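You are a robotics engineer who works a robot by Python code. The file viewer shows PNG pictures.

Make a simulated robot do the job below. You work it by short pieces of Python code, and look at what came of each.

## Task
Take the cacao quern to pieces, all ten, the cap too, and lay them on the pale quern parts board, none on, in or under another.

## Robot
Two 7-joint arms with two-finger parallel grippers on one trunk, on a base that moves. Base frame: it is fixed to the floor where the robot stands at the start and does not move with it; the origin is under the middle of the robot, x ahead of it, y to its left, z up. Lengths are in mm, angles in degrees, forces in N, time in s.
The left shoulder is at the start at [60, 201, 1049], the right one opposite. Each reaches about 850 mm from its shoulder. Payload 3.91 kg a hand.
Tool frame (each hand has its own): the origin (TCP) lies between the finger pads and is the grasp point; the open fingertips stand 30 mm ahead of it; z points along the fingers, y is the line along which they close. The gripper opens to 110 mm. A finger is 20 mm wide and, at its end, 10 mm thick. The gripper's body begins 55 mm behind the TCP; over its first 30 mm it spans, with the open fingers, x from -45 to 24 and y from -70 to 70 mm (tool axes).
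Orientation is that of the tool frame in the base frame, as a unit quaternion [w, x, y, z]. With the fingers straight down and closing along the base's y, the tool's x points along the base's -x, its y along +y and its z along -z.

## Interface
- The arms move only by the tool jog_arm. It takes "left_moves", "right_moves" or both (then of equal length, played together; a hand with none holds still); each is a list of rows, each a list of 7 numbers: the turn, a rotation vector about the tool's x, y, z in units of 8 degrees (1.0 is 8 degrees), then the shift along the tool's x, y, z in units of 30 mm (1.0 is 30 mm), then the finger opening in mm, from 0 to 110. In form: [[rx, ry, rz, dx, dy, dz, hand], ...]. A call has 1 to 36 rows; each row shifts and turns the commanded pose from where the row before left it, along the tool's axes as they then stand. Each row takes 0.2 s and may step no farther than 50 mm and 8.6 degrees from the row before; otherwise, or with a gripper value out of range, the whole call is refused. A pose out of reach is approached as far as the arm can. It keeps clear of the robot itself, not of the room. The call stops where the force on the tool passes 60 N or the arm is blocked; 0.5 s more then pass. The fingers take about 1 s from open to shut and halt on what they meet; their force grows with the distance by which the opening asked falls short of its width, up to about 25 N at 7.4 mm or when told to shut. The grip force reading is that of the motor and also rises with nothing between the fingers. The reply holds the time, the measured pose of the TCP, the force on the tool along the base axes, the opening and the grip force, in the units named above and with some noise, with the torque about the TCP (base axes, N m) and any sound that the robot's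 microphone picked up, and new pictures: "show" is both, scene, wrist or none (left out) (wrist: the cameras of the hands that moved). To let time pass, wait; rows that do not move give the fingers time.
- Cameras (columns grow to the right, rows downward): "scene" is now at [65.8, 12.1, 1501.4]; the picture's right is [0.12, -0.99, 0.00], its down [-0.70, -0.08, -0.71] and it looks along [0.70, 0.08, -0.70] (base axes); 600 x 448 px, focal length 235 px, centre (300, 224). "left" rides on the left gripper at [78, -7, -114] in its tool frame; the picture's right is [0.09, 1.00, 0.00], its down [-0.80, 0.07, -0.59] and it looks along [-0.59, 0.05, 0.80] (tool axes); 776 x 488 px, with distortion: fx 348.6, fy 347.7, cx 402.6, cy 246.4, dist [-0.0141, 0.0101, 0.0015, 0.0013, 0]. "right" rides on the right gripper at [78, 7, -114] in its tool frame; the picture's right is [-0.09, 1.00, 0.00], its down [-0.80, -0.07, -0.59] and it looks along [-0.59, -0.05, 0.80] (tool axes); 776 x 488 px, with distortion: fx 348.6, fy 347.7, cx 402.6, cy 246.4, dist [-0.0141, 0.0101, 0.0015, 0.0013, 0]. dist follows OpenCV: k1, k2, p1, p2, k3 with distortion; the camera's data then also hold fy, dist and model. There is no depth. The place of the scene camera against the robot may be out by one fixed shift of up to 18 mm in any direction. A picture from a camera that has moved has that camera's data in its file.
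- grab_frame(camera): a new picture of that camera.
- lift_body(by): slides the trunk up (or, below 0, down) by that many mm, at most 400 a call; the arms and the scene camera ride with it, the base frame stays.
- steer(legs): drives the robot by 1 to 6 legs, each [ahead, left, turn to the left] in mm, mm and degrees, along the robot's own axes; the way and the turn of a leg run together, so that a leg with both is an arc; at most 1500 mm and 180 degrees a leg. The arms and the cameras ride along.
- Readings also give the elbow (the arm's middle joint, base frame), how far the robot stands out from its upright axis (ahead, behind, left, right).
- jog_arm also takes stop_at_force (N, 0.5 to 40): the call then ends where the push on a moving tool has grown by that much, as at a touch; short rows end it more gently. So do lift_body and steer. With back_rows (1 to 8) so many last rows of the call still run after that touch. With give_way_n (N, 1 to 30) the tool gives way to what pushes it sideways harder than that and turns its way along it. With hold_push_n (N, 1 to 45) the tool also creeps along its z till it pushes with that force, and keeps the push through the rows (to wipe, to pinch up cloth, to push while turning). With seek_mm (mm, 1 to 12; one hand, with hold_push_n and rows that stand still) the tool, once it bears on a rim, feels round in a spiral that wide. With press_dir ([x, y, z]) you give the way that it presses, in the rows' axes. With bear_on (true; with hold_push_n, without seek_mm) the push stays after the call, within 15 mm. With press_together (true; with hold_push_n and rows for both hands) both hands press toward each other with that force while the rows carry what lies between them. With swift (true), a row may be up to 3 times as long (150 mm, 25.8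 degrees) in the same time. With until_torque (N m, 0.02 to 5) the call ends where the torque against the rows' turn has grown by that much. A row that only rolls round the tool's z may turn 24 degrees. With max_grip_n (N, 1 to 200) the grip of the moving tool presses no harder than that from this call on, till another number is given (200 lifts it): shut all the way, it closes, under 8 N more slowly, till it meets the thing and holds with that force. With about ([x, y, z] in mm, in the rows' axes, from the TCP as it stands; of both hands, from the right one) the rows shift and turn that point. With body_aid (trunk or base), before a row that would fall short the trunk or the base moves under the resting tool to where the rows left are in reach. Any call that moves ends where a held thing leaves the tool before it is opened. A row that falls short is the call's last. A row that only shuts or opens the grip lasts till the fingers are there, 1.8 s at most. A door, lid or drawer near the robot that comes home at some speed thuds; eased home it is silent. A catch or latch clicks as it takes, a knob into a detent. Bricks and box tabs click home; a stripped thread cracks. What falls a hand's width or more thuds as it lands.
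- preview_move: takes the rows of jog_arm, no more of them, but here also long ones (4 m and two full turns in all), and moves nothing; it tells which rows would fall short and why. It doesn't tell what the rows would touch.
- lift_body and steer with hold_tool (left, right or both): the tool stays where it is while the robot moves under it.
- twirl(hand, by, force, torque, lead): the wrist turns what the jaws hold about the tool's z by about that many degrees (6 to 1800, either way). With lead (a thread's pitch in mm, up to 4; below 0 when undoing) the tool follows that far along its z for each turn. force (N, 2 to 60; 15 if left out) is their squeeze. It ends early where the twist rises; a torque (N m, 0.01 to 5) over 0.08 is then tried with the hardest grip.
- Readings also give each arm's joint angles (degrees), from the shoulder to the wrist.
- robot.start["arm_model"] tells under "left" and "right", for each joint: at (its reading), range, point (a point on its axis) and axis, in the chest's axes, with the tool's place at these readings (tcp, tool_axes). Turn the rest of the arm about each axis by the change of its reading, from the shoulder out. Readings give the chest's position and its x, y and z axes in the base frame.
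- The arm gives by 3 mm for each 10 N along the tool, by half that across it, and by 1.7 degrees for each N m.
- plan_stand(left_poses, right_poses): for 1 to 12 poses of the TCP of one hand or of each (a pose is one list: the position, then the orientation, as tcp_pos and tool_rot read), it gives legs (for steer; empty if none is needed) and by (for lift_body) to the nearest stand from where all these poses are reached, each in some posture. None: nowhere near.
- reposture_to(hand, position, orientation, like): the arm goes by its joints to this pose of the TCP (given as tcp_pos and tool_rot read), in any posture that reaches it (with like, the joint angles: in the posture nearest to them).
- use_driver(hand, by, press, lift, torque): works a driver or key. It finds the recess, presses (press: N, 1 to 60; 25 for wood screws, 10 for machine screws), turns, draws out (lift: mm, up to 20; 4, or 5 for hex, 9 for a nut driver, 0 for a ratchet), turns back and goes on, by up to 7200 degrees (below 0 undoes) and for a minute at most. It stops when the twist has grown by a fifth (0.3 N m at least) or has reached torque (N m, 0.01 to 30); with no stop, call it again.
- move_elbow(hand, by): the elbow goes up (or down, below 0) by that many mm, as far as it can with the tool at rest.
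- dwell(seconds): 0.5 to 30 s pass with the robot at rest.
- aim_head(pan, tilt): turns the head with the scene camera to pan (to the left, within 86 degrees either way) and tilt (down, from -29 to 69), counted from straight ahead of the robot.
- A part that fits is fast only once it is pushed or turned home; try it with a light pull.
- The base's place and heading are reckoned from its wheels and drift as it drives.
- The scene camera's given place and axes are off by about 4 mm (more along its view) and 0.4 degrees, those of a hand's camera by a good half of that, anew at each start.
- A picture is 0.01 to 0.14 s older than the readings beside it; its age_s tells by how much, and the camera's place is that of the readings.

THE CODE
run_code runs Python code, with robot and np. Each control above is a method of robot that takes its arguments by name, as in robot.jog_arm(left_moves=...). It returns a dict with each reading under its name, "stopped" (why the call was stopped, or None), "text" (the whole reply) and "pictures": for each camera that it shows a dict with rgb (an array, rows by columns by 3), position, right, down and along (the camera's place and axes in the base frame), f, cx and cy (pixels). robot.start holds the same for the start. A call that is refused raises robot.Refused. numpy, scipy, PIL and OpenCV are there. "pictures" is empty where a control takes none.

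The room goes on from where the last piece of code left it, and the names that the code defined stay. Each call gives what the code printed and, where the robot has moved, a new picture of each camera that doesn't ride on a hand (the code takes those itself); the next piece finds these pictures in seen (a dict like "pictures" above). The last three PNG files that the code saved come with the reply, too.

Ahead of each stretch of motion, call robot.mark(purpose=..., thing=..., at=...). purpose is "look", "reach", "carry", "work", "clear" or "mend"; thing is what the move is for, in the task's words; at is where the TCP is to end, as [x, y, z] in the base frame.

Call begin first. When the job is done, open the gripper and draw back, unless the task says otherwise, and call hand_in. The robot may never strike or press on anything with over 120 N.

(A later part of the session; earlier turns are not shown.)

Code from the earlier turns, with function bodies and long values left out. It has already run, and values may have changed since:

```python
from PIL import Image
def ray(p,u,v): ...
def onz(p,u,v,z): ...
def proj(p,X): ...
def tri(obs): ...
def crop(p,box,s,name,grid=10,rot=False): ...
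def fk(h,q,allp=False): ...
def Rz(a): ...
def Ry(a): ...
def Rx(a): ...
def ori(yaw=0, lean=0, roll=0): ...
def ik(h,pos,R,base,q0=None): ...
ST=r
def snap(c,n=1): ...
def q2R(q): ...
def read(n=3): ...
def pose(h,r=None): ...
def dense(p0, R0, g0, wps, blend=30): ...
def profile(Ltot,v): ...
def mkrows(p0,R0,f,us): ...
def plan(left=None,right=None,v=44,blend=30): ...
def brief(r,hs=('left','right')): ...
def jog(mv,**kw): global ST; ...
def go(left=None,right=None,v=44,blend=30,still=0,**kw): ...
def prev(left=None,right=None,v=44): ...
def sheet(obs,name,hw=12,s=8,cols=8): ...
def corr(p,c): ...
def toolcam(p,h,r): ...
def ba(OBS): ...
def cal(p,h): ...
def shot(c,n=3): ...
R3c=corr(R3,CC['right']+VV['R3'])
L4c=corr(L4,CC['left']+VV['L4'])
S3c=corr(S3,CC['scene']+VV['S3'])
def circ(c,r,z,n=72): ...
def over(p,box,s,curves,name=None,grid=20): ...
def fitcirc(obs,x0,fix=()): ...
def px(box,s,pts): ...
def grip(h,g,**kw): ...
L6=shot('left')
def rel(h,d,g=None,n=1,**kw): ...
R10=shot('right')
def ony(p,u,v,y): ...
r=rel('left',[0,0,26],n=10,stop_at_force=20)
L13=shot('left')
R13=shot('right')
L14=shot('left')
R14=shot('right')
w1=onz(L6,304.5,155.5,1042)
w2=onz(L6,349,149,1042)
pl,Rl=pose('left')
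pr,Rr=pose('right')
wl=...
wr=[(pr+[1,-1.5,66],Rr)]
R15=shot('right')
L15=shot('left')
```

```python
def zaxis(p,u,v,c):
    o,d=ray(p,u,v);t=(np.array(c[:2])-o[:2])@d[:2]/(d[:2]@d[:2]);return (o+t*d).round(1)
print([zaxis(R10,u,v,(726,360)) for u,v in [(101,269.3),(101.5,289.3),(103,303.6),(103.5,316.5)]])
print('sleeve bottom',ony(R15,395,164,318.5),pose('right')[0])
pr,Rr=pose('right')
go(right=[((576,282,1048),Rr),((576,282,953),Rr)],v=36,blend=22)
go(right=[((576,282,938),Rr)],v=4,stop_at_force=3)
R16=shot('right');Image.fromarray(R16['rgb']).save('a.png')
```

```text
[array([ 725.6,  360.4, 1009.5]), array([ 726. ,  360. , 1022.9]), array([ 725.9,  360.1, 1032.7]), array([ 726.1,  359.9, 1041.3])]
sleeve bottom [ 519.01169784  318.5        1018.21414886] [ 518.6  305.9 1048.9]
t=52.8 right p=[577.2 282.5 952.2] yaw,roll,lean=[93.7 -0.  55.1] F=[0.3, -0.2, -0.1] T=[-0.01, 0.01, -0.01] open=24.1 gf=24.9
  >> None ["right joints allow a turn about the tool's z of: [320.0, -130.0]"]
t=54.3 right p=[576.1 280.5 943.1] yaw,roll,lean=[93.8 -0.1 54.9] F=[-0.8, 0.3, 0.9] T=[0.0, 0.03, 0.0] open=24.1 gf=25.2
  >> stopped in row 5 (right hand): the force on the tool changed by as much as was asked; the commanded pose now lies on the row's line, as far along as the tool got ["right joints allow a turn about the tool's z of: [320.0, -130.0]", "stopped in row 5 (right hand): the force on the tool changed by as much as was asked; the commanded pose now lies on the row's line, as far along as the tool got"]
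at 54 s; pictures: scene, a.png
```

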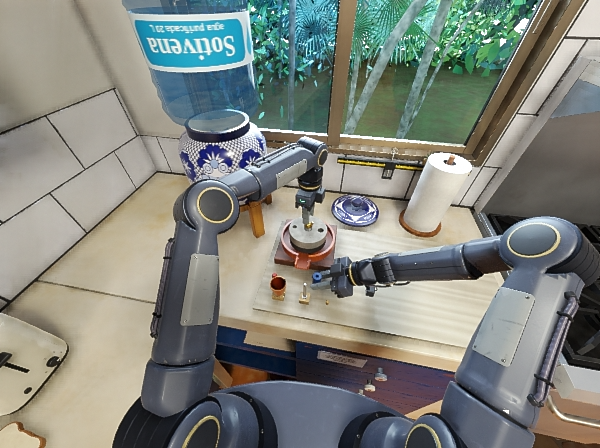

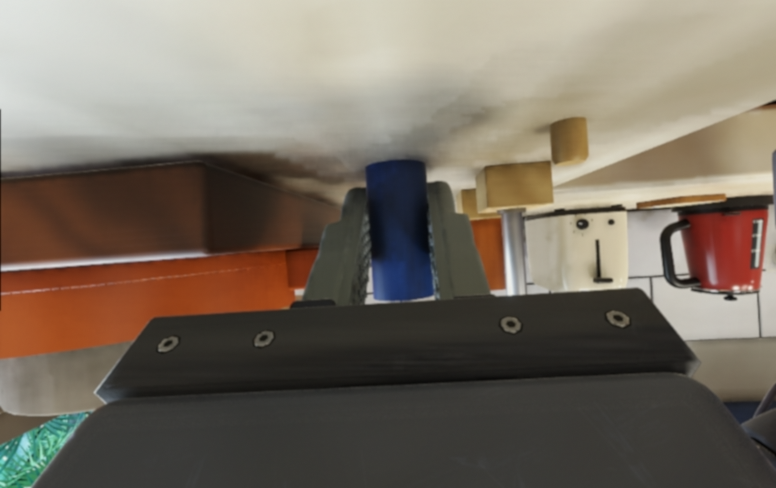

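```python
robot.mark(purpose='clear',thing='grip of the quern handle',at=[695,215,1072])
grip('right',38)
pr,Rr=pose('right')
go(right=[(pr-60*Rr[:,2]+[0,0,20],Rr,38),((640,205,1060),ori(84,48),46),((695,215,1072),ori(78,45),50)])
robot.mark(purpose='reach',thing='wing nut of the quern',at=[725.6,359,1054])
go(left=[((725.3,359,1054),ori(-96),28)],v=15)
R17=shot('right');L17=shot('left')
u,v=proj(R17,[726,360,1030])[0].astype(int);bx=(u-50,v-40,u+50,v+40);crop(R17,bx,10,'a.png',10)
_=over(L17,(320,110,480,270),5,[circ((726,360.2),14,1008,24),circ((726,360.2),14,1022,24),circ((726,360.2),8,1033,24)],'b.png')
print(ST['left_joint angles'])
```

```text
t=55.0 right p=[575.9 280.6 942.7] yaw,roll,lean=[93.8  0.  54.9] F=[-0.3, -0.5, -0.4] T=[-0.01, 0.03, 0.01] open=37.5 gf=0.0
  >> None ['left_mean force: [0.15, -0.01, -0.2]', 'right_mean force: [-0.22, 0.52, 0.1]', "right joints allow a turn about the tool's z of: [320.0, -130.0]"]
t=56.8 right p=[ 695.5  217.7 1072.1] yaw,roll,lean=[78.4  0.3 44.7] F=[-0.2, 0.2, 0.2] T=[-0.01, 0.0, -0.01] open=50.1 gf=0.0
  >> None ["right joints allow a turn about the tool's z of: [280.0, -140.0]"]
t=57.8 left p=[ 726.3  357.9 1055.3] yaw,roll,lean=[-96.1   0.2  -0.1] F=[0.3, 0.6, 0.1] T=[-0.01, -0.01, 0.02] open=27.5 gf=0.1
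  >> None ["left joints allow a turn about the tool's z of: [100.0, -260.0]"]
[-9.5, 60.8, 24.2, 50.5, -39.9, 82.5, -71.9]
at 58 s; pictures: scene, a.png, b.png
```

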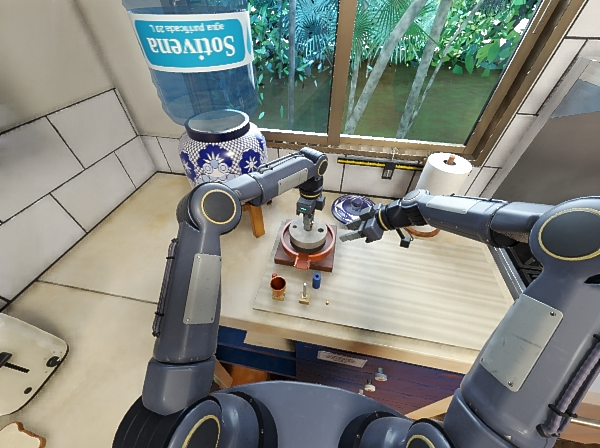

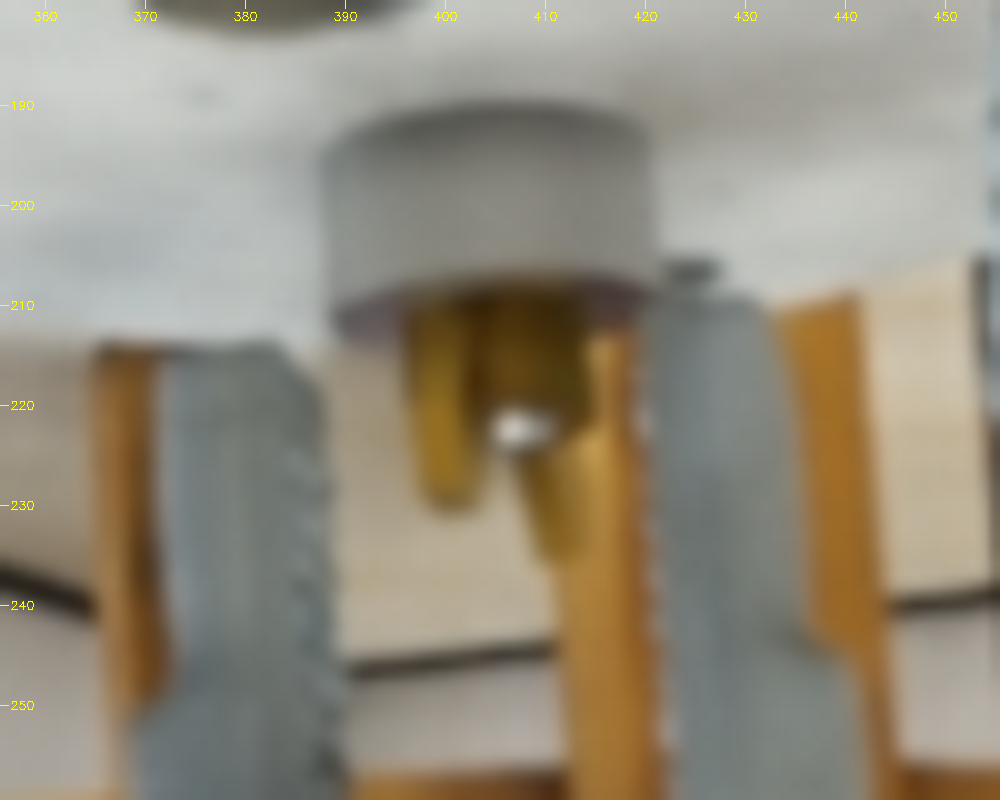

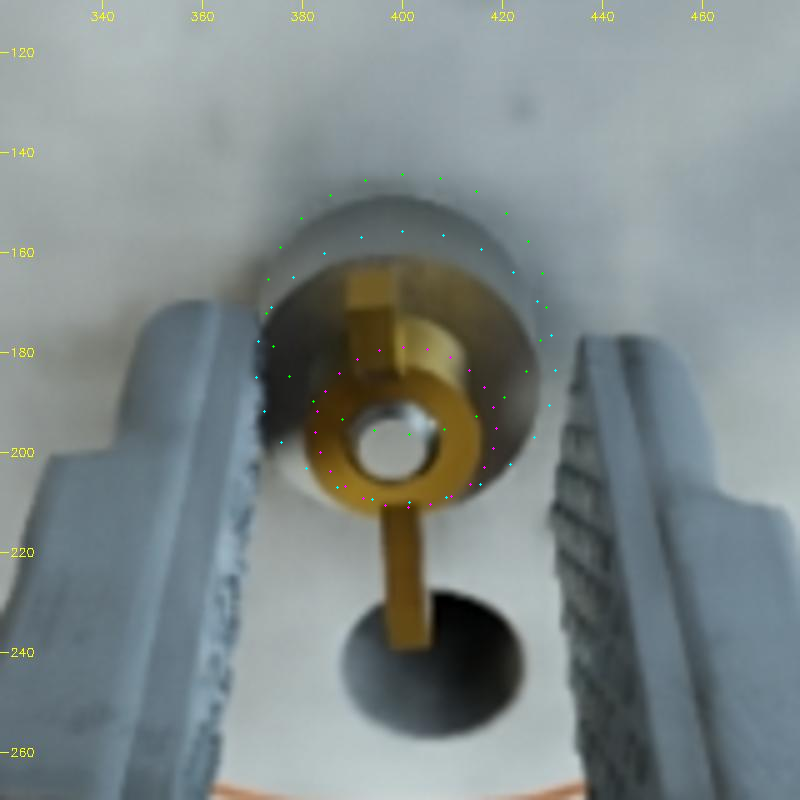

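```python
rel('left',[-1.0,0.5,-0.7],0,max_grip_n=200)
if ST['left_opening']>19: grip('left',0)
robot.mark(purpose='work',thing='wing nut of the quern',at=[725.5,358.5,1055])
def roll(h,deg,g,step=24,dz=0,**kw):
    # deg: anticlockwise seen from above
    us=np.diff(np.r_[0,profile(abs(deg),step)])
    return jog({h+'_moves':[[0,0,float(-deg*u/8),0,0,float(-dz*u/30),g] for u in us]},**kw)
roll('left',60,0,step=12,until_torque=1.5)
def nutpics():
    global Rn,Ln
    Rn=shot('right');Ln=shot('left')
    crop(Rn,(355,179,455,259),8,'a.png',10);crop(Ln,(320,110,480,270),4,'b.png',20)
    Image.fromarray(np.hstack([np.array(Image.open('a.png')),np.array(Image.open('b.png'))])).save('a.png')
    import os;os.remove('b.png')
nutpics();print(ST['left_joint angles'])
```

```text
t=58.6 left p=[ 725.4  358.7 1053.5] yaw,roll,lean=[-96.2   0.1  -0.1] F=[-0.5, -0.4, 0.4] T=[0.01, 0.04, 0.0] open=14.6 gf=25.4
  >> None ["left joints allow a turn about the tool's z of: [100.0, -270.0]"]
t=60.4 left p=[ 726.1  358.1 1053. ] yaw,roll,lean=[-35.9  -0.    0.4] F=[3.7, -2.7, 0.5] T=[-0.04, -0.04, -0.04] open=14.6 gf=25.4
  >> None ["left joints allow a turn about the tool's z of: [160.0, -210.0]"]
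[-13.4, 59.0, 13.7, 51.5, -30.9, 79.4, -14.9]
at 60 s; pictures: scene, a.png
```

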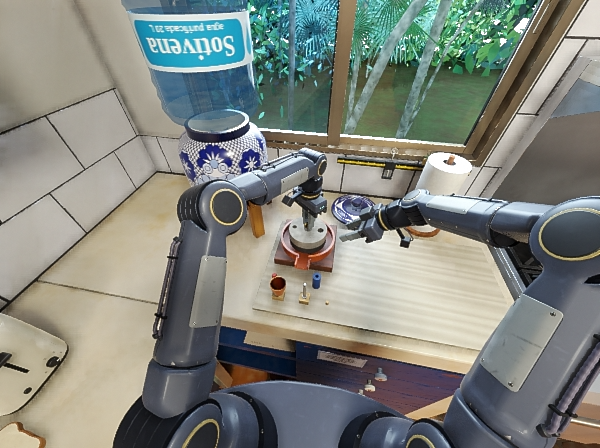

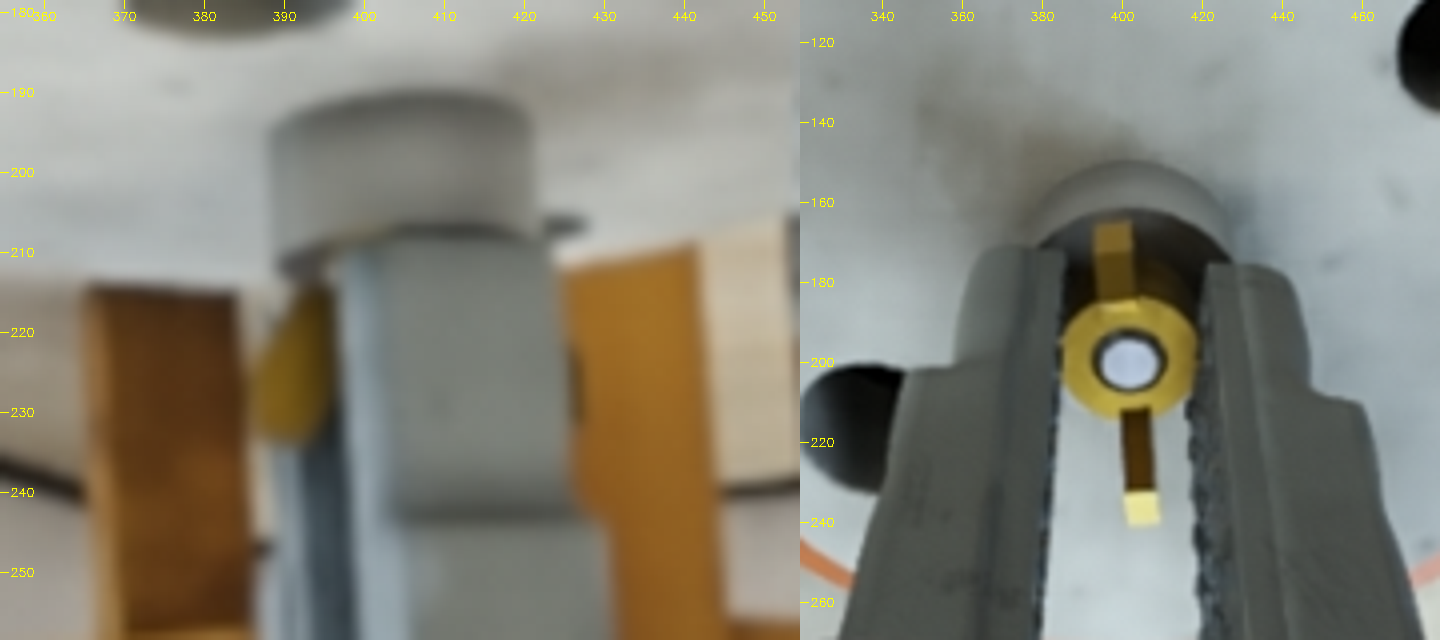

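```python
try:
    roll('left',190,0,step=23,dz=0.9)
except robot.Refused as e:
    print(e);roll('left',190,0,step=23.5)
nutpics();print(ST['left_joint angles'])
```

```text
t=63.2 left p=[ 724.8  359.8 1054.7] yaw,roll,lean=[ 1.542e+02 -1.000e-01  1.000e-01] F=[-1.0, -0.1, 0.1] T=[0.01, -0.03, -0.02] open=14.5 gf=25.3
  >> None ["left joints allow a turn about the tool's z of: [350.0, -20.0]"]
[-27.1, 59.7, -19.4, 51.1, -2.7, 76.4, 162.6]
at 63 s; pictures: scene, a.png
```

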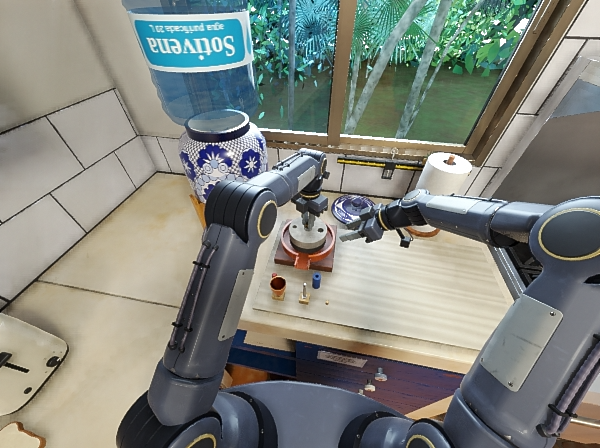

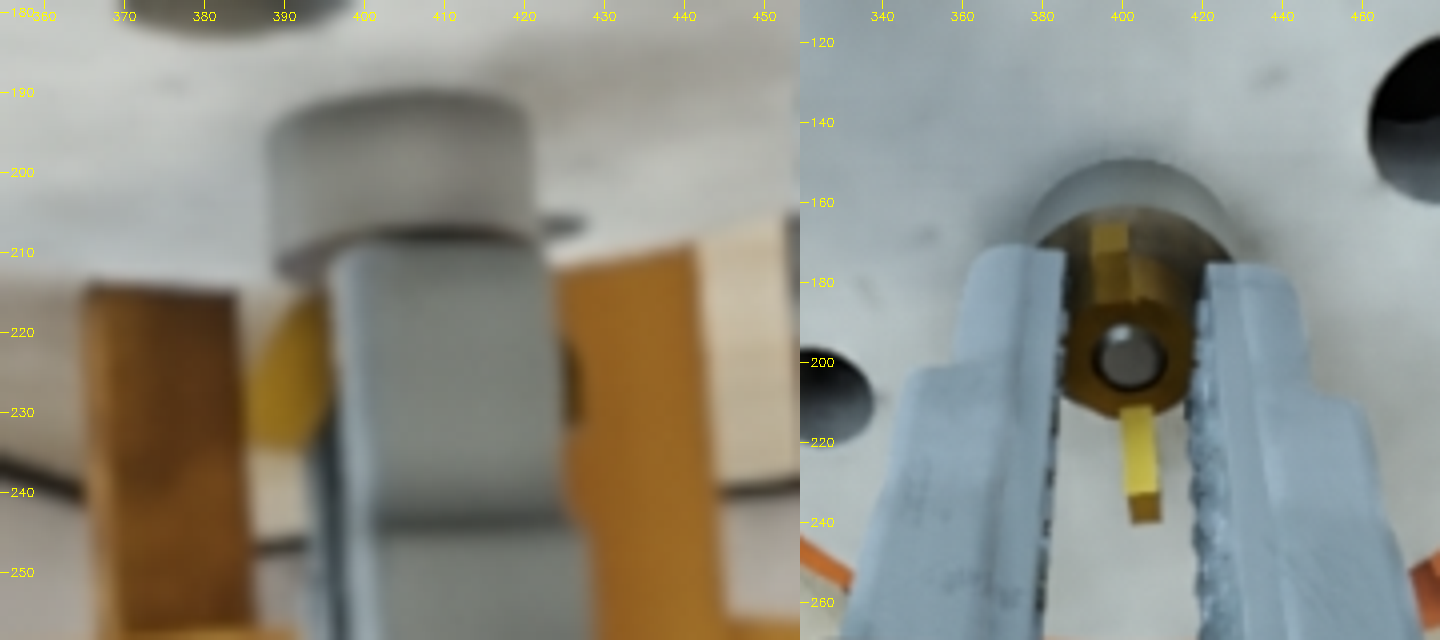

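```python
print(robot.preview_move(left_moves=[[0,0,86.5/8,0,0,0,0]]*4+[[0,0,-90/8,0,0,0,0]]*4)['text'])
grip('left',48)
roll('left',-346,48,step=23.5)
print(ST['left_joint angles'],ST['left_elbow'])
nutpics()
```

```text
every row is in reach
t=64.1 left p=[ 725.1  360.2 1055.3] yaw,roll,lean=[1.539e+02 0.000e+00 1.000e-01] F=[0.3, 0.2, -0.3] T=[0.0, 0.02, 0.02] open=47.6 gf=0.1
  >> None ['left_mean force: [-0.09, -0.47, -0.37]', 'right_mean force: [0.02, 0.14, 0.04]', "left joints allow a turn about the tool's z of: [350.0, -20.0]"]
t=67.9 left p=[ 724.8  359.7 1055.5] yaw,roll,lean=[167.9   0.2   0.4] F=[0.5, -0.4, 0.2] T=[0.0, 0.01, 0.02] open=47.6 gf=0.1
  >> None ["left joints allow a turn about the tool's z of: [10.0, -360.0]"]
[-4.4, 63.0, 37.5, 51.0, -50.8, 86.5, -164.2] [446.8, 504.0, 1282.0]
at 68 s; pictures: scene, a.png
```

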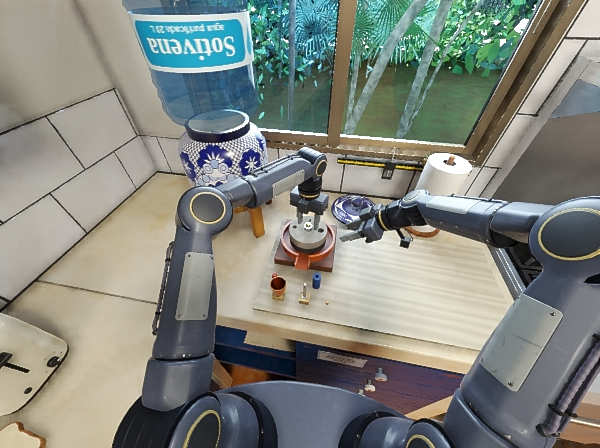

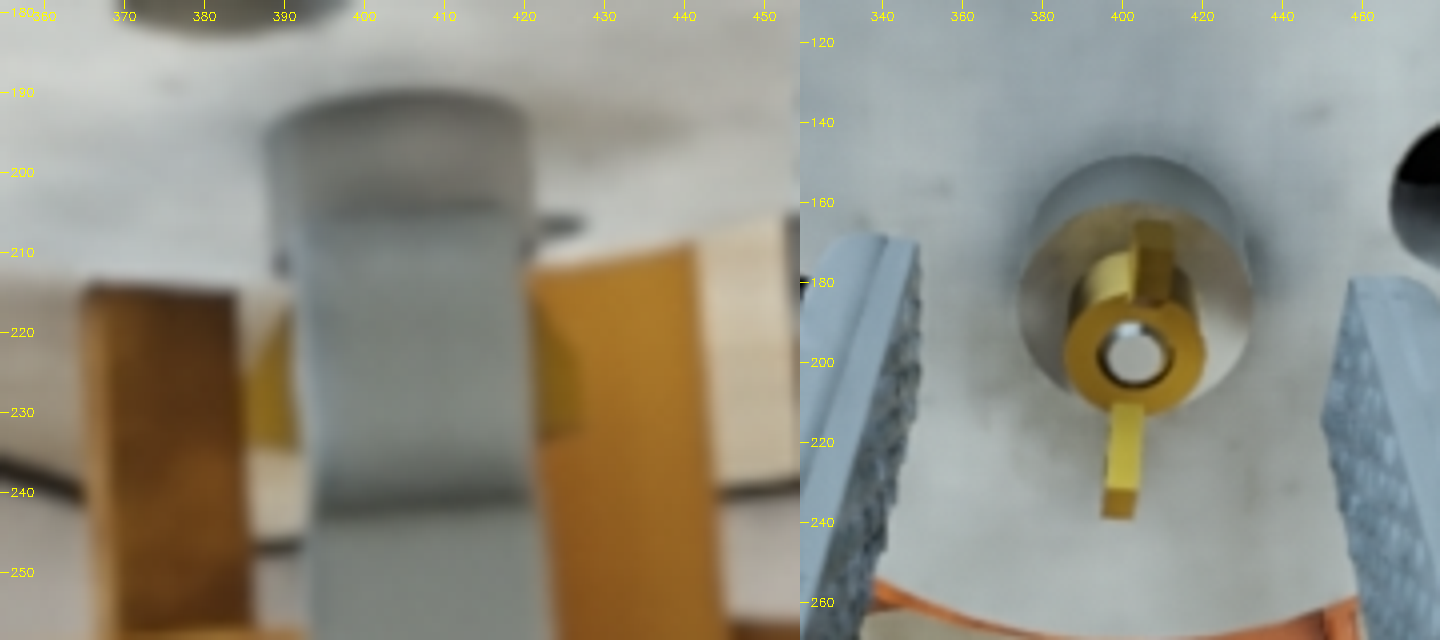

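```python
def rollrows(deg,g,dz=0,step=23.5):
    us=np.diff(np.r_[0,profile(abs(deg),step)])
    return [[0,0,float(-deg*u/8),0,0,float(-dz*u/30),g] for u in us]
def stroke():
    r=jog({'left_moves':[[0]*7]+rollrows(360,0,1.25+2)+[[0]*7]*2})
    return r
r=stroke();print(r.keys())
nutpics();print(ST['left_joint angles'])
```

```text
t=72.6 left p=[ 724.3  359.1 1056.3] yaw,roll,lean=[ 1.682e+02 -0.000e+00 -1.000e-01] F=[-0.2, -0.8, -3.2] T=[-0.04, 0.06, 0.05] open=14.9 gf=24.9
  >> None ['left_mean force: [-0.5, -0.49, -2.94]', 'right_mean force: [0.44, 0.2, 0.31]', "left joints allow a turn about the tool's z of: [360.0, 0.0]"]
dict_keys(['stopped', 'text', 't', 'left_tcp_pos', 'left_tool_rot', 'left_ft_force', 'left_mean force', 'left_torque', 'left_opening', 'left_finger_force', 'left_joint angles', 'left_elbow', 'right_tcp_pos', 'right_tool_rot', 'right_ft_force', 'right_mean force', 'right_torque', 'right_opening', 'right_finger_force', 'right_joint angles', 'right_elbow', "left joints allow a turn about the tool's z of", 'trunk travel left (down, up)', 'robot x, y, heading', 'stands out', 'chest position', 'chest axes', 'head pan, tilt', 'pictures'])
[-30.2, 60.5, -27.1, 51.5, 4.3, 76.1, 173.3]
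at 73 s; pictures: scene, a.png
```

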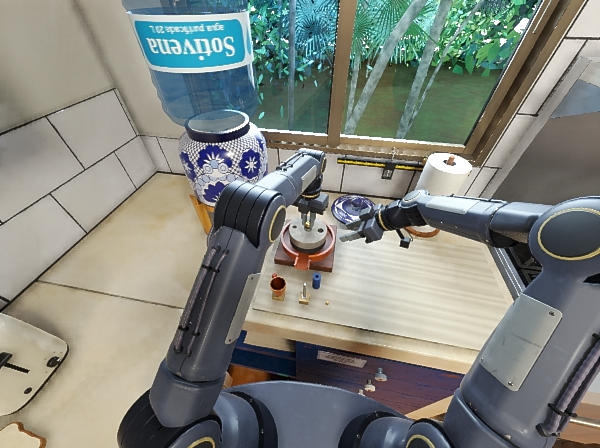

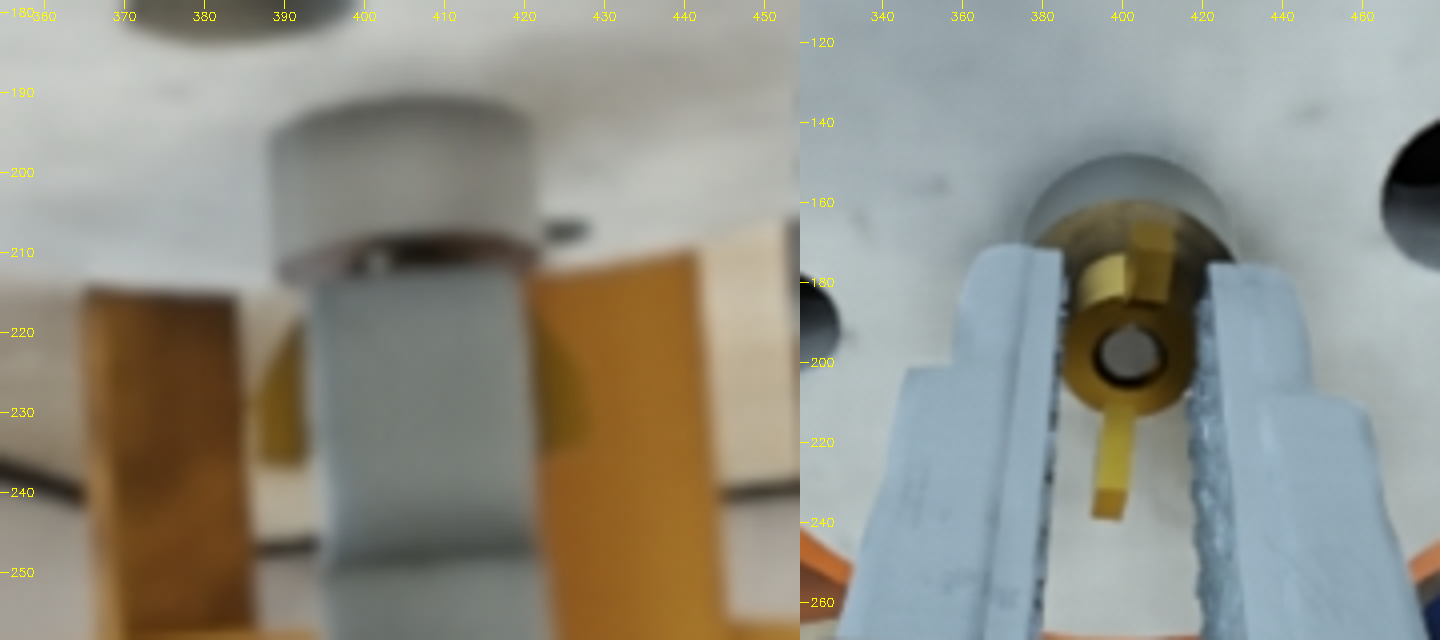

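```python
def cycle(back=360,dn=2.6):
    jog({'left_moves':[[0]*6+[48]]+rollrows(-back,48,-dn)})
    r=jog({'left_moves':[[0]*7]+rollrows(360,0,1.25+2.6)+[[0]*7]*2})
    return r
turns=1.7
for i in range(3):
    r=cycle(363 if i==0 else 360,2 if i==0 else 2.6);turns+=1
    if r['stopped'] or r['left_mean force'][2]>-1.8:break
print(turns);nutpics();print(ST['left_joint angles'])
```

```text
t=77.2 left p=[ 724.2  359.9 1055.8] yaw,roll,lean=[ 1.647e+02 -2.000e-01  1.000e-01] F=[-0.2, 0.4, 0.5] T=[-0.02, -0.03, -0.01] open=47.9 gf=0.0
  >> None ["left joints allow a turn about the tool's z of: [0.0, -360.0]"]
t=82.0 left p=[ 723.2  358.9 1057.5] yaw,roll,lean=[1.649e+02 1.000e-01 2.000e-01] F=[-0.9, -1.9, -7.3] T=[-0.02, -0.01, 0.02] open=14.9 gf=25.4
  >> None ['left_mean force: [-0.92, -2.17, -7.35]', 'right_mean force: [-0.35, 0.13, 0.27]', "left joints allow a turn about the tool's z of: [360.0, -10.0]"]
t=87.5 left p=[ 725.9  359.9 1058.7] yaw,roll,lean=[ 1.649e+02 -1.000e-01  1.000e-01] F=[0.5, -0.5, 0.8] T=[-0.03, 0.04, 0.0] open=47.7 gf=0.0
  >> None ["left joints allow a turn about the tool's z of: [0.0, -360.0]"]
t=92.2 left p=[ 725.4  358.5 1061.3] yaw,roll,lean=[1.651e+02 1.000e-01 2.000e-01] F=[0.1, -1.4, -0.2] T=[-0.01, 0.06, 0.01] open=15.0 gf=25.4
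  >> None ['left_mean force: [0.07, -0.8, -0.13]', 'right_mean force: [-0.38, -0.15, -0.33]', "left joints allow a turn about the tool's z of: [360.0, -10.0]"]
3.7
[-30.2, 60.4, -27.3, 50.3, 4.4, 77.7, 170.0]
at 92 s; pictures: scene, a.png
```

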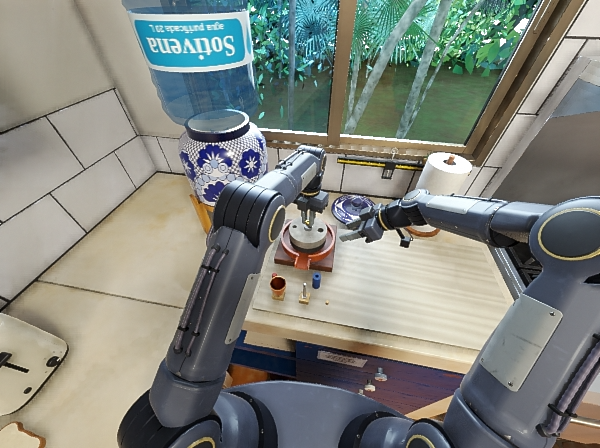

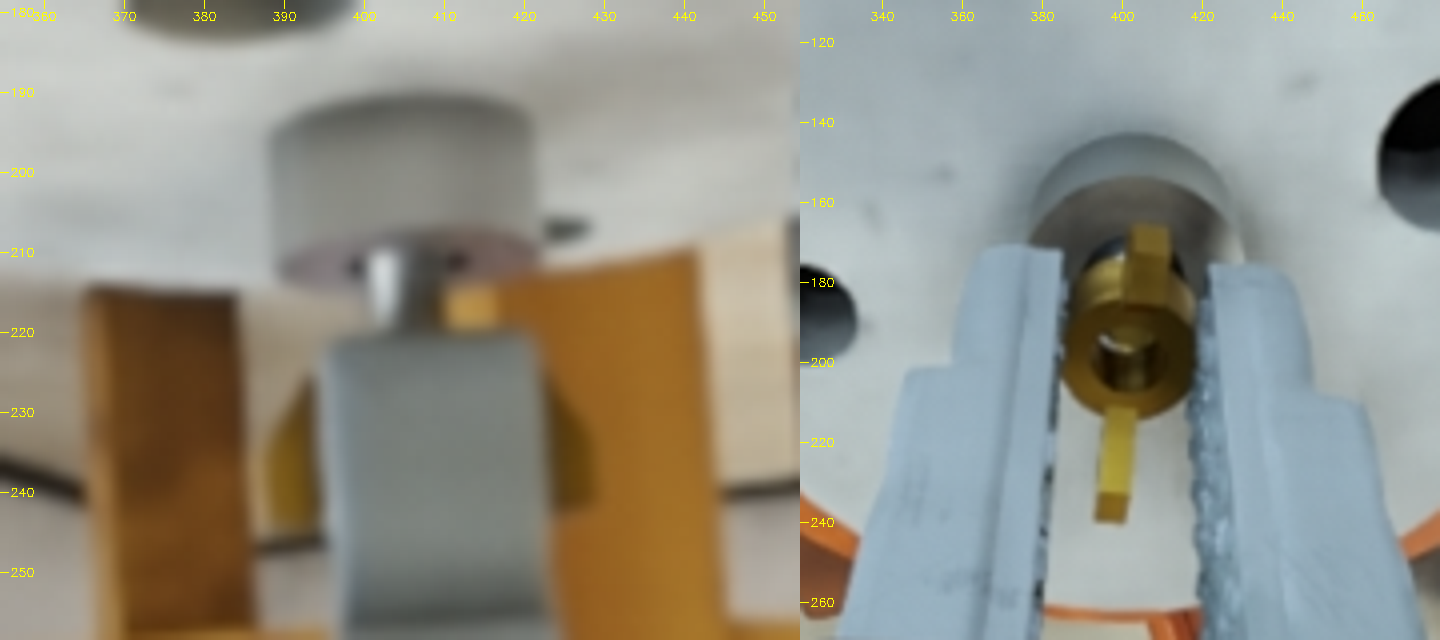

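```python
robot.mark(purpose='carry',thing='wing nut of the quern',at=[567,365,944])
r=rel('left',[0,0,12],n=3,stop_at_force=8)
if not r['stopped']:
    pl,Rl=pose('left')
    wl=[(pl+[-10,0,35],ori(145)),((640,364,1100),ori(70)),((567,365,1075),ori(4)),((567,365,954),ori(4))]
    prev(left=wl)
    go(left=wl)
    go(left=[((567,365,938),ori(4))],v=4,stop_at_force=3)
L18=shot('left');Image.fromarray(L18['rgb']).save('c.png');nutpics()
```

```text
t=93.2 left p=[ 724.5  361.  1075.6] yaw,roll,lean=[1.649e+02 0.000e+00 1.000e-01] F=[-0.5, 0.7, -0.5] T=[-0.02, 0.0, 0.01] open=15.0 gf=24.7
  >> None ["left joints allow a turn about the tool's z of: [360.0, -10.0]"]
every row is in reach
t=99.3 left p=[566.6 361.2 953.3] yaw,roll,lean=[ 3.9  0.1 -0.1] F=[-0.6, 0.1, 0.0] T=[-0.03, 0.01, 0.01] open=15.0 gf=24.8
  >> None ["left joints allow a turn about the tool's z of: [230.0, -210.0]"]
t=100.8 left p=[566.9 365.4 945.7] yaw,roll,lean=[ 3.9  0.1 -0.1] F=[0.6, -0.2, -0.2] T=[0.01, 0.01, -0.01] open=15.0 gf=24.9
  >> stopped in row 5 (left hand): the force on the tool changed by as much as was asked; the commanded pose now lies on the row's line, as far along as the tool got ["left joints allow a turn about the tool's z of: [230.0, -210.0]", "stopped in row 5 (left hand): the force on the tool changed by as much as was asked; the commanded pose now lies on the row's line, as far along as the tool got"]
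at 101 s; pictures: scene, c.png, a.png
```

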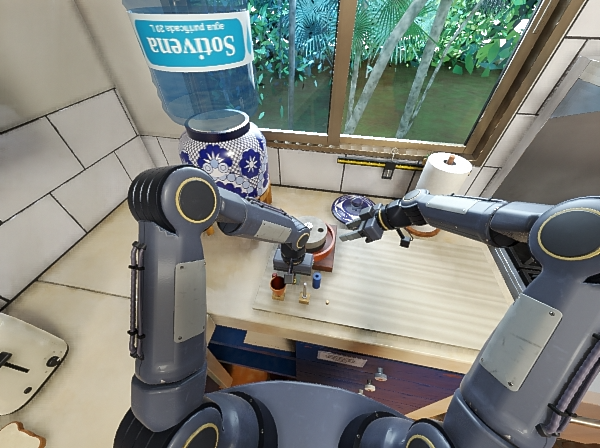

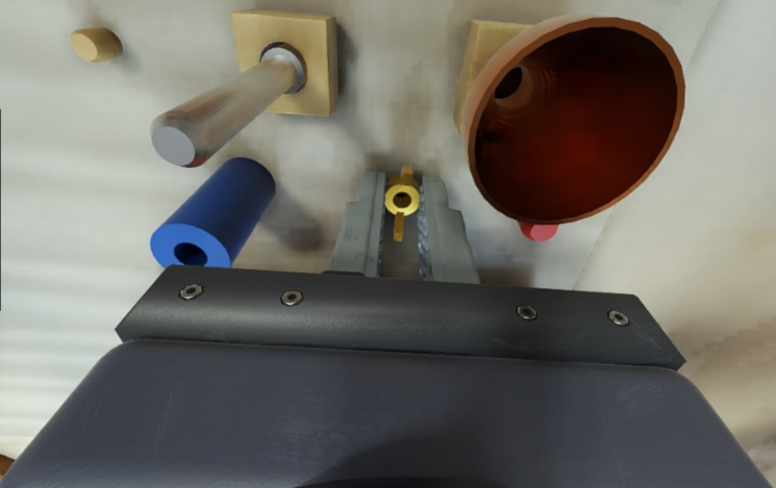

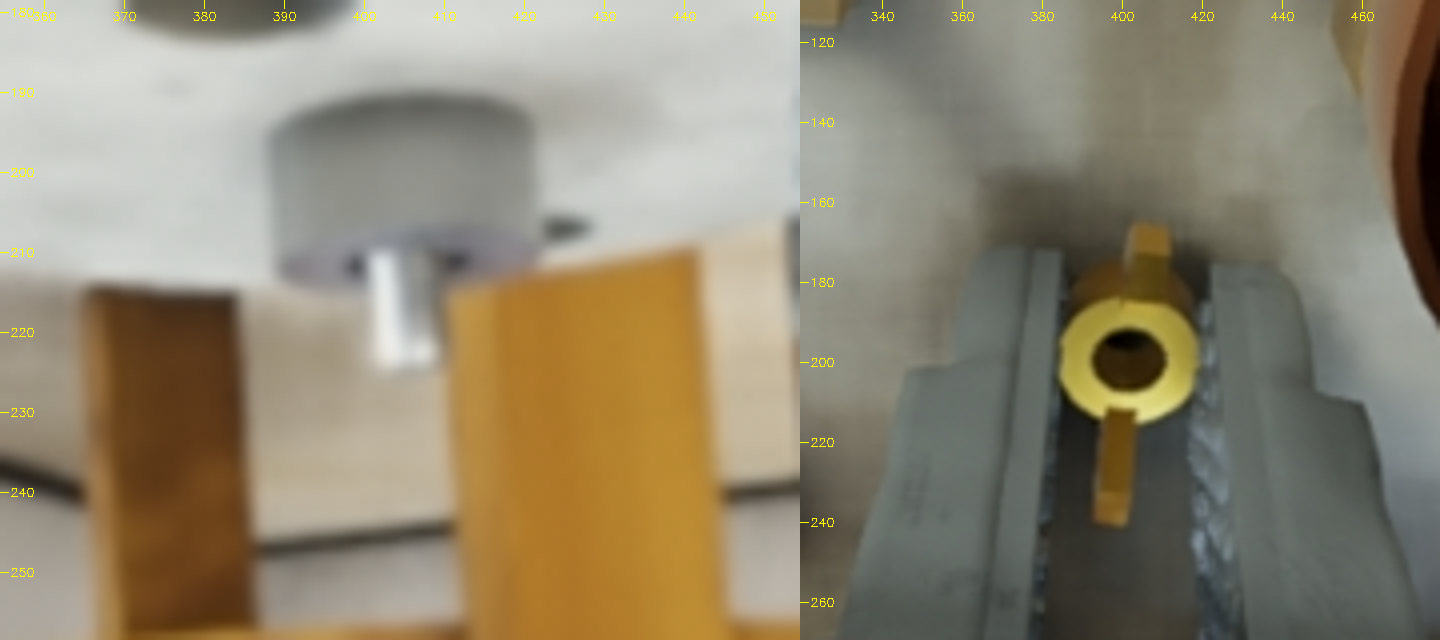

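```python
print('foot',[onz(L4c,u,v,906).round() for u,v in [(510,107),(493,134),(528,113),(708,24),(684,50)]])
print('leg top',tri([(L4c,547,195),(S3c,254,203)]))
pc=(803,662)
cur=[circ(pc,115,1060),circ(pc,135,1130),circ(pc,135,1200),circ(pc,92,1290)]
a=over(S3c,(160,100,290,250),7,cur,'a.png',10)
b=over(L4c,(470,0,776,440),3,cur,'b.png')
b=over(R3c,(620,260,776,488),4,cur,'c.png')
```

```text
foot [array([722., 560., 906.]), array([752., 539., 906.]), array([734., 580., 906.]), array([685., 746., 906.]), array([705., 732., 906.])]
leg top (array([ 743.2,  564.1, 1049.8]), [7.9, 7.9])
at 101 s; pictures: a.png, b.png, c.png
```

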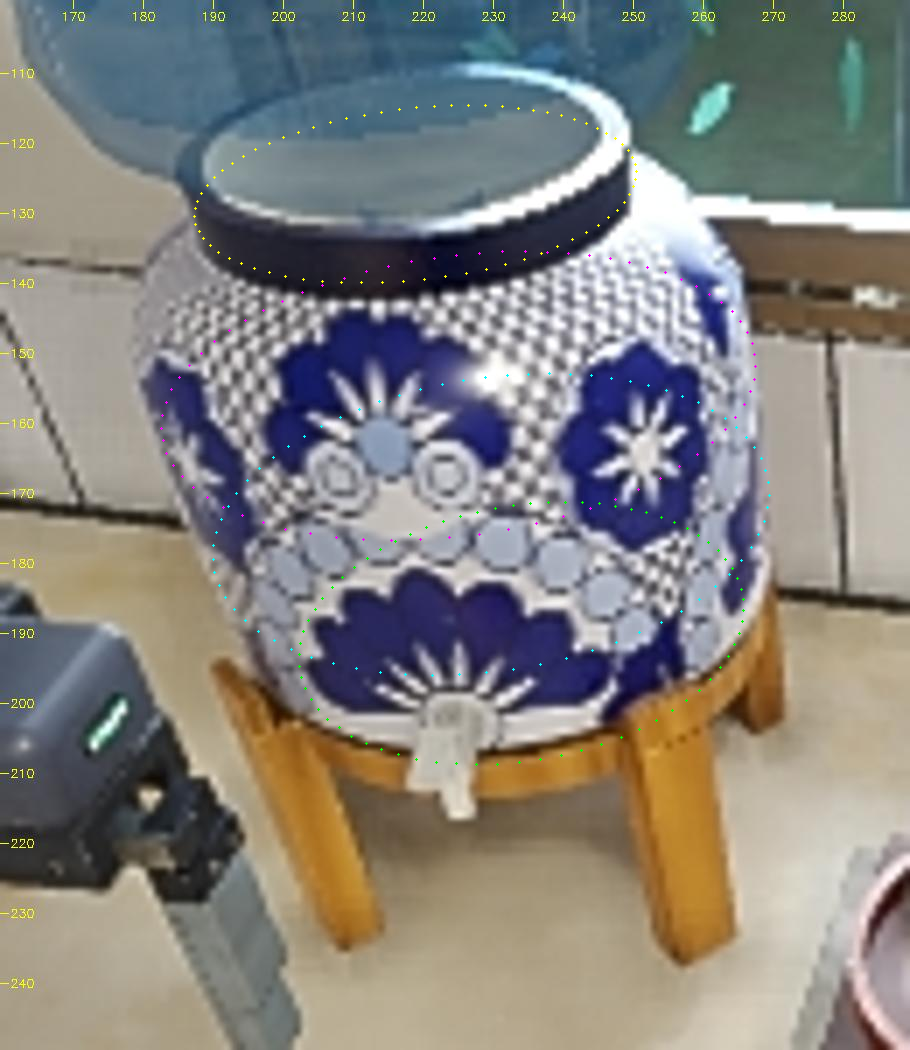

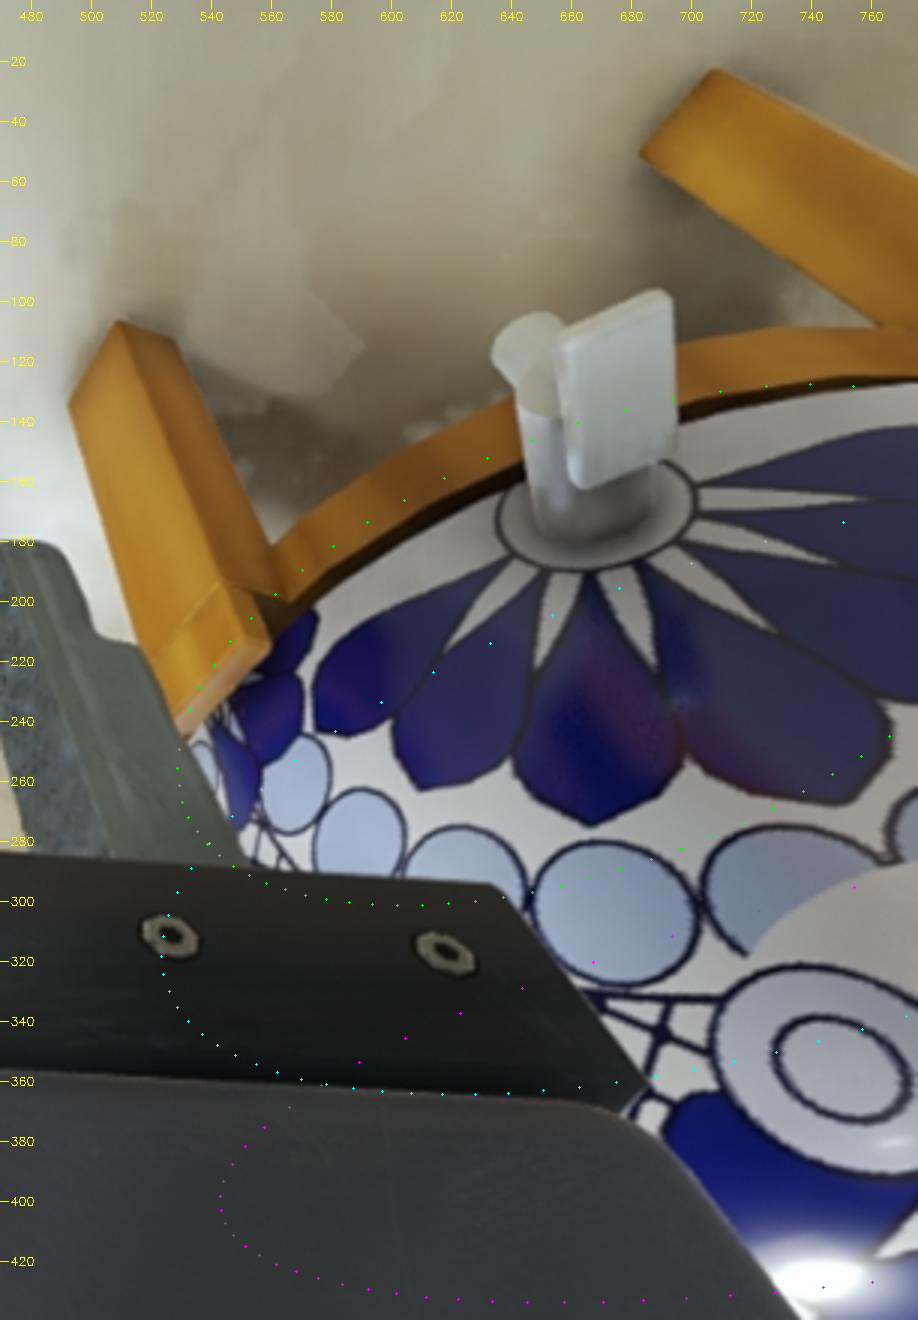

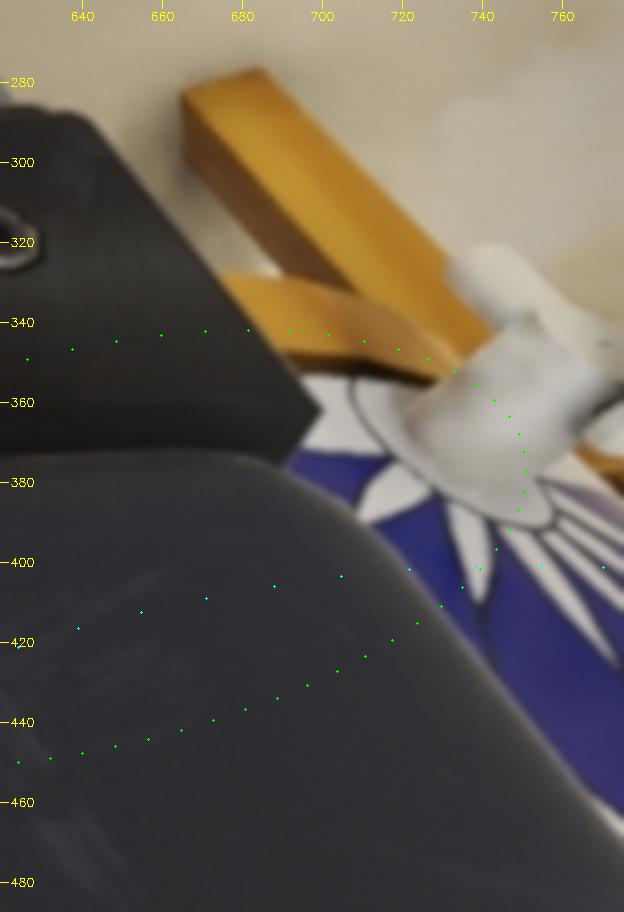

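```python
robot.mark(purpose='clear',thing='wing nut of the quern',at=[590,440,1080])
grip('left',28)
pl,Rl=pose('left')
wl=[(pl+[0,0,115],ori(4),28),((590,440,1080),ori(-35),50)]
wr=[((712,290,1095),ori(85,20),46),((726,359.5,1092),ori(90),44),((726,359.5,1062),ori(90),44)]
prev(left=wl,right=wr)
robot.mark(purpose='reach',thing='washer of the quern',at=[726,359.5,1040])
go(left=wl,right=wr,v=40,blend=20)
R19=shot('right')
_=over(R19,(320,110,480,270),5,[circ((726,360.2),14,1008,24),circ((726,360.2),14,1022,24),circ((726,360.2),4,1033,24)],'b.png')
```

```text
t=102.2 left p=[566.7 365.6 945.6] yaw,roll,lean=[ 4.  -0.5 -0. ] F=[-0.3, -0.1, -0.6] T=[0.03, 0.0, -0.01] open=27.8 gf=0.0
  >> None ['left_mean force: [0.1, -0.09, 0.32]', 'right_mean force: [-0.04, 0.06, 0.02]', "left joints allow a turn about the tool's z of: [230.0, -210.0]"]
every row is in reach
t=105.4 left p=[ 589.3  439.  1077.1] yaw,roll,lean=[-34.9   0.1  -0. ] F=[-0.6, -0.4, -0.7] T=[0.03, -0.02, 0.02] open=48.9 gf=0.1
t=105.4 right p=[ 729.6  359.7 1060. ] yaw,roll,lean=[89.8 -0.1 -0.2] F=[0.9, 0.3, 0.0] T=[0.03, -0.05, 0.0] open=44.1 gf=0.1
  >> None ["left joints allow a turn about the tool's z of: [170.0, -240.0]", "right joints allow a turn about the tool's z of: [240.0, -120.0]"]
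at 105 s; pictures: scene, b.png
```

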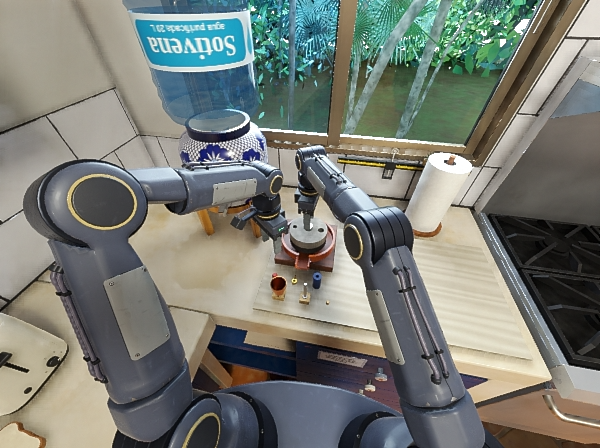

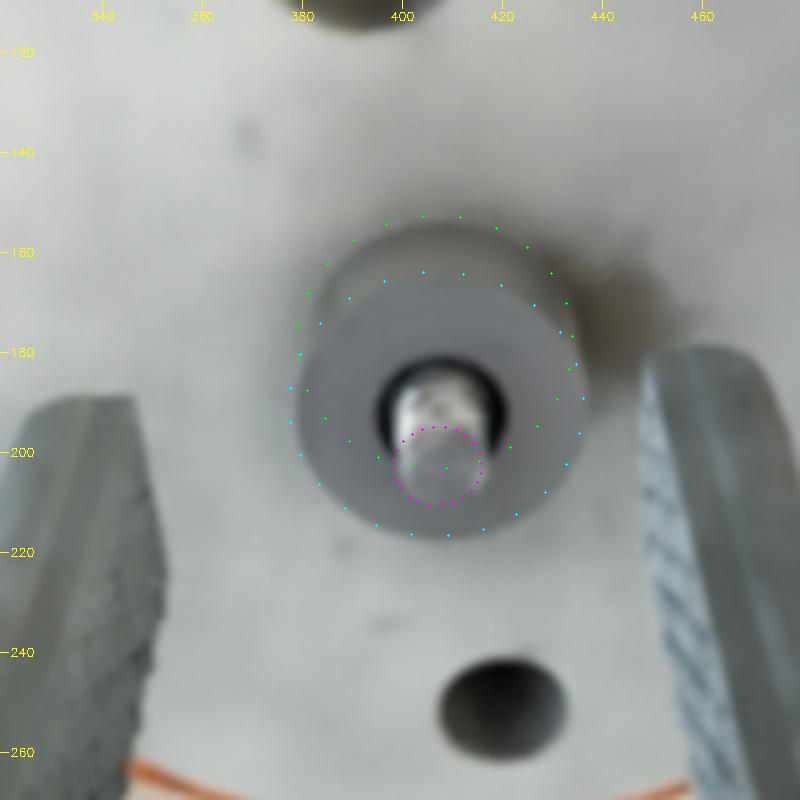

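```python
go(right=[((726.5,360.3,1040.5),ori(90),38)],v=12)
grip('right',0,max_grip_n=18)
robot.mark(purpose='carry',thing='washer of the quern',at=[586,232,945])
r=rel('right',[0,0,30],n=6,stop_at_force=8)
R20=shot('right');crop(R20,(320,90,480,270),4,'b.png',20)
if not r['stopped'] and 24<ST['right_opening']<30:
    pr,Rr=pose('right')
    go(right=[(pr+[-8,-8,18],ori(90)),((586,232,1060),ori(90)),((586,232,953),ori(90))])
    go(right=[((586,232,938),ori(90))],v=4,stop_at_force=3)
    R21=shot('right');Image.fromarray(R21['rgb']).save('a.png')
```

```text
t=106.2 right p=[ 725.3  359.5 1043.5] yaw,roll,lean=[89.8  0.3  0.2] F=[0.4, -0.1, -0.5] T=[0.02, -0.01, -0.04] open=38.0 gf=0.0
  >> None ["right joints allow a turn about the tool's z of: [240.0, -120.0]"]
t=107.2 right p=[ 725.3  359.4 1043.2] yaw,roll,lean=[90.3 -0.3  0.3] F=[1.6, 1.8, -0.6] T=[0.02, -0.02, -0.01] open=27.2 gf=16.5
  >> None ['left_mean force: [0.19, 0.13, 0.18]', 'right_mean force: [0.02, 0.12, 0.26]', "right joints allow a turn about the tool's z of: [240.0, -120.0]"]
t=108.9 right p=[ 722.9  359.8 1073.5] yaw,roll,lean=[90.3 -0.2  0.2] F=[0.0, -0.2, -0.9] T=[0.0, -0.03, 0.0] open=27.1 gf=16.6
  >> None ["right joints allow a turn about the tool's z of: [240.0, -120.0]"]
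t=111.6 right p=[585.6 232.7 954.1] yaw,roll,lean=[89.7  0.3 -0. ] F=[0.2, -0.3, 0.2] T=[0.02, -0.02, 0.01] open=27.1 gf=16.2
  >> None ["right joints allow a turn about the tool's z of: [280.0, -150.0]"]
t=113.0 right p=[586.3 233.8 946.1] yaw,roll,lean=[89.8  0.4  0.1] F=[-0.5, 0.1, -0.5] T=[0.01, 0.0, 0.05] open=27.1 gf=16.2
  >> stopped in row 4 (right hand): the force on the tool changed by as much as was asked; the commanded pose now lies on the row's line, as far along as the tool got ["right joints allow a turn about the tool's z of: [280.0, -150.0]", "stopped in row 4 (right hand): the force on the tool changed by as much as was asked; the commanded pose now lies on the row's line, as far along as the tool got"]
at 113 s; pictures: scene, b.png, a.png
```

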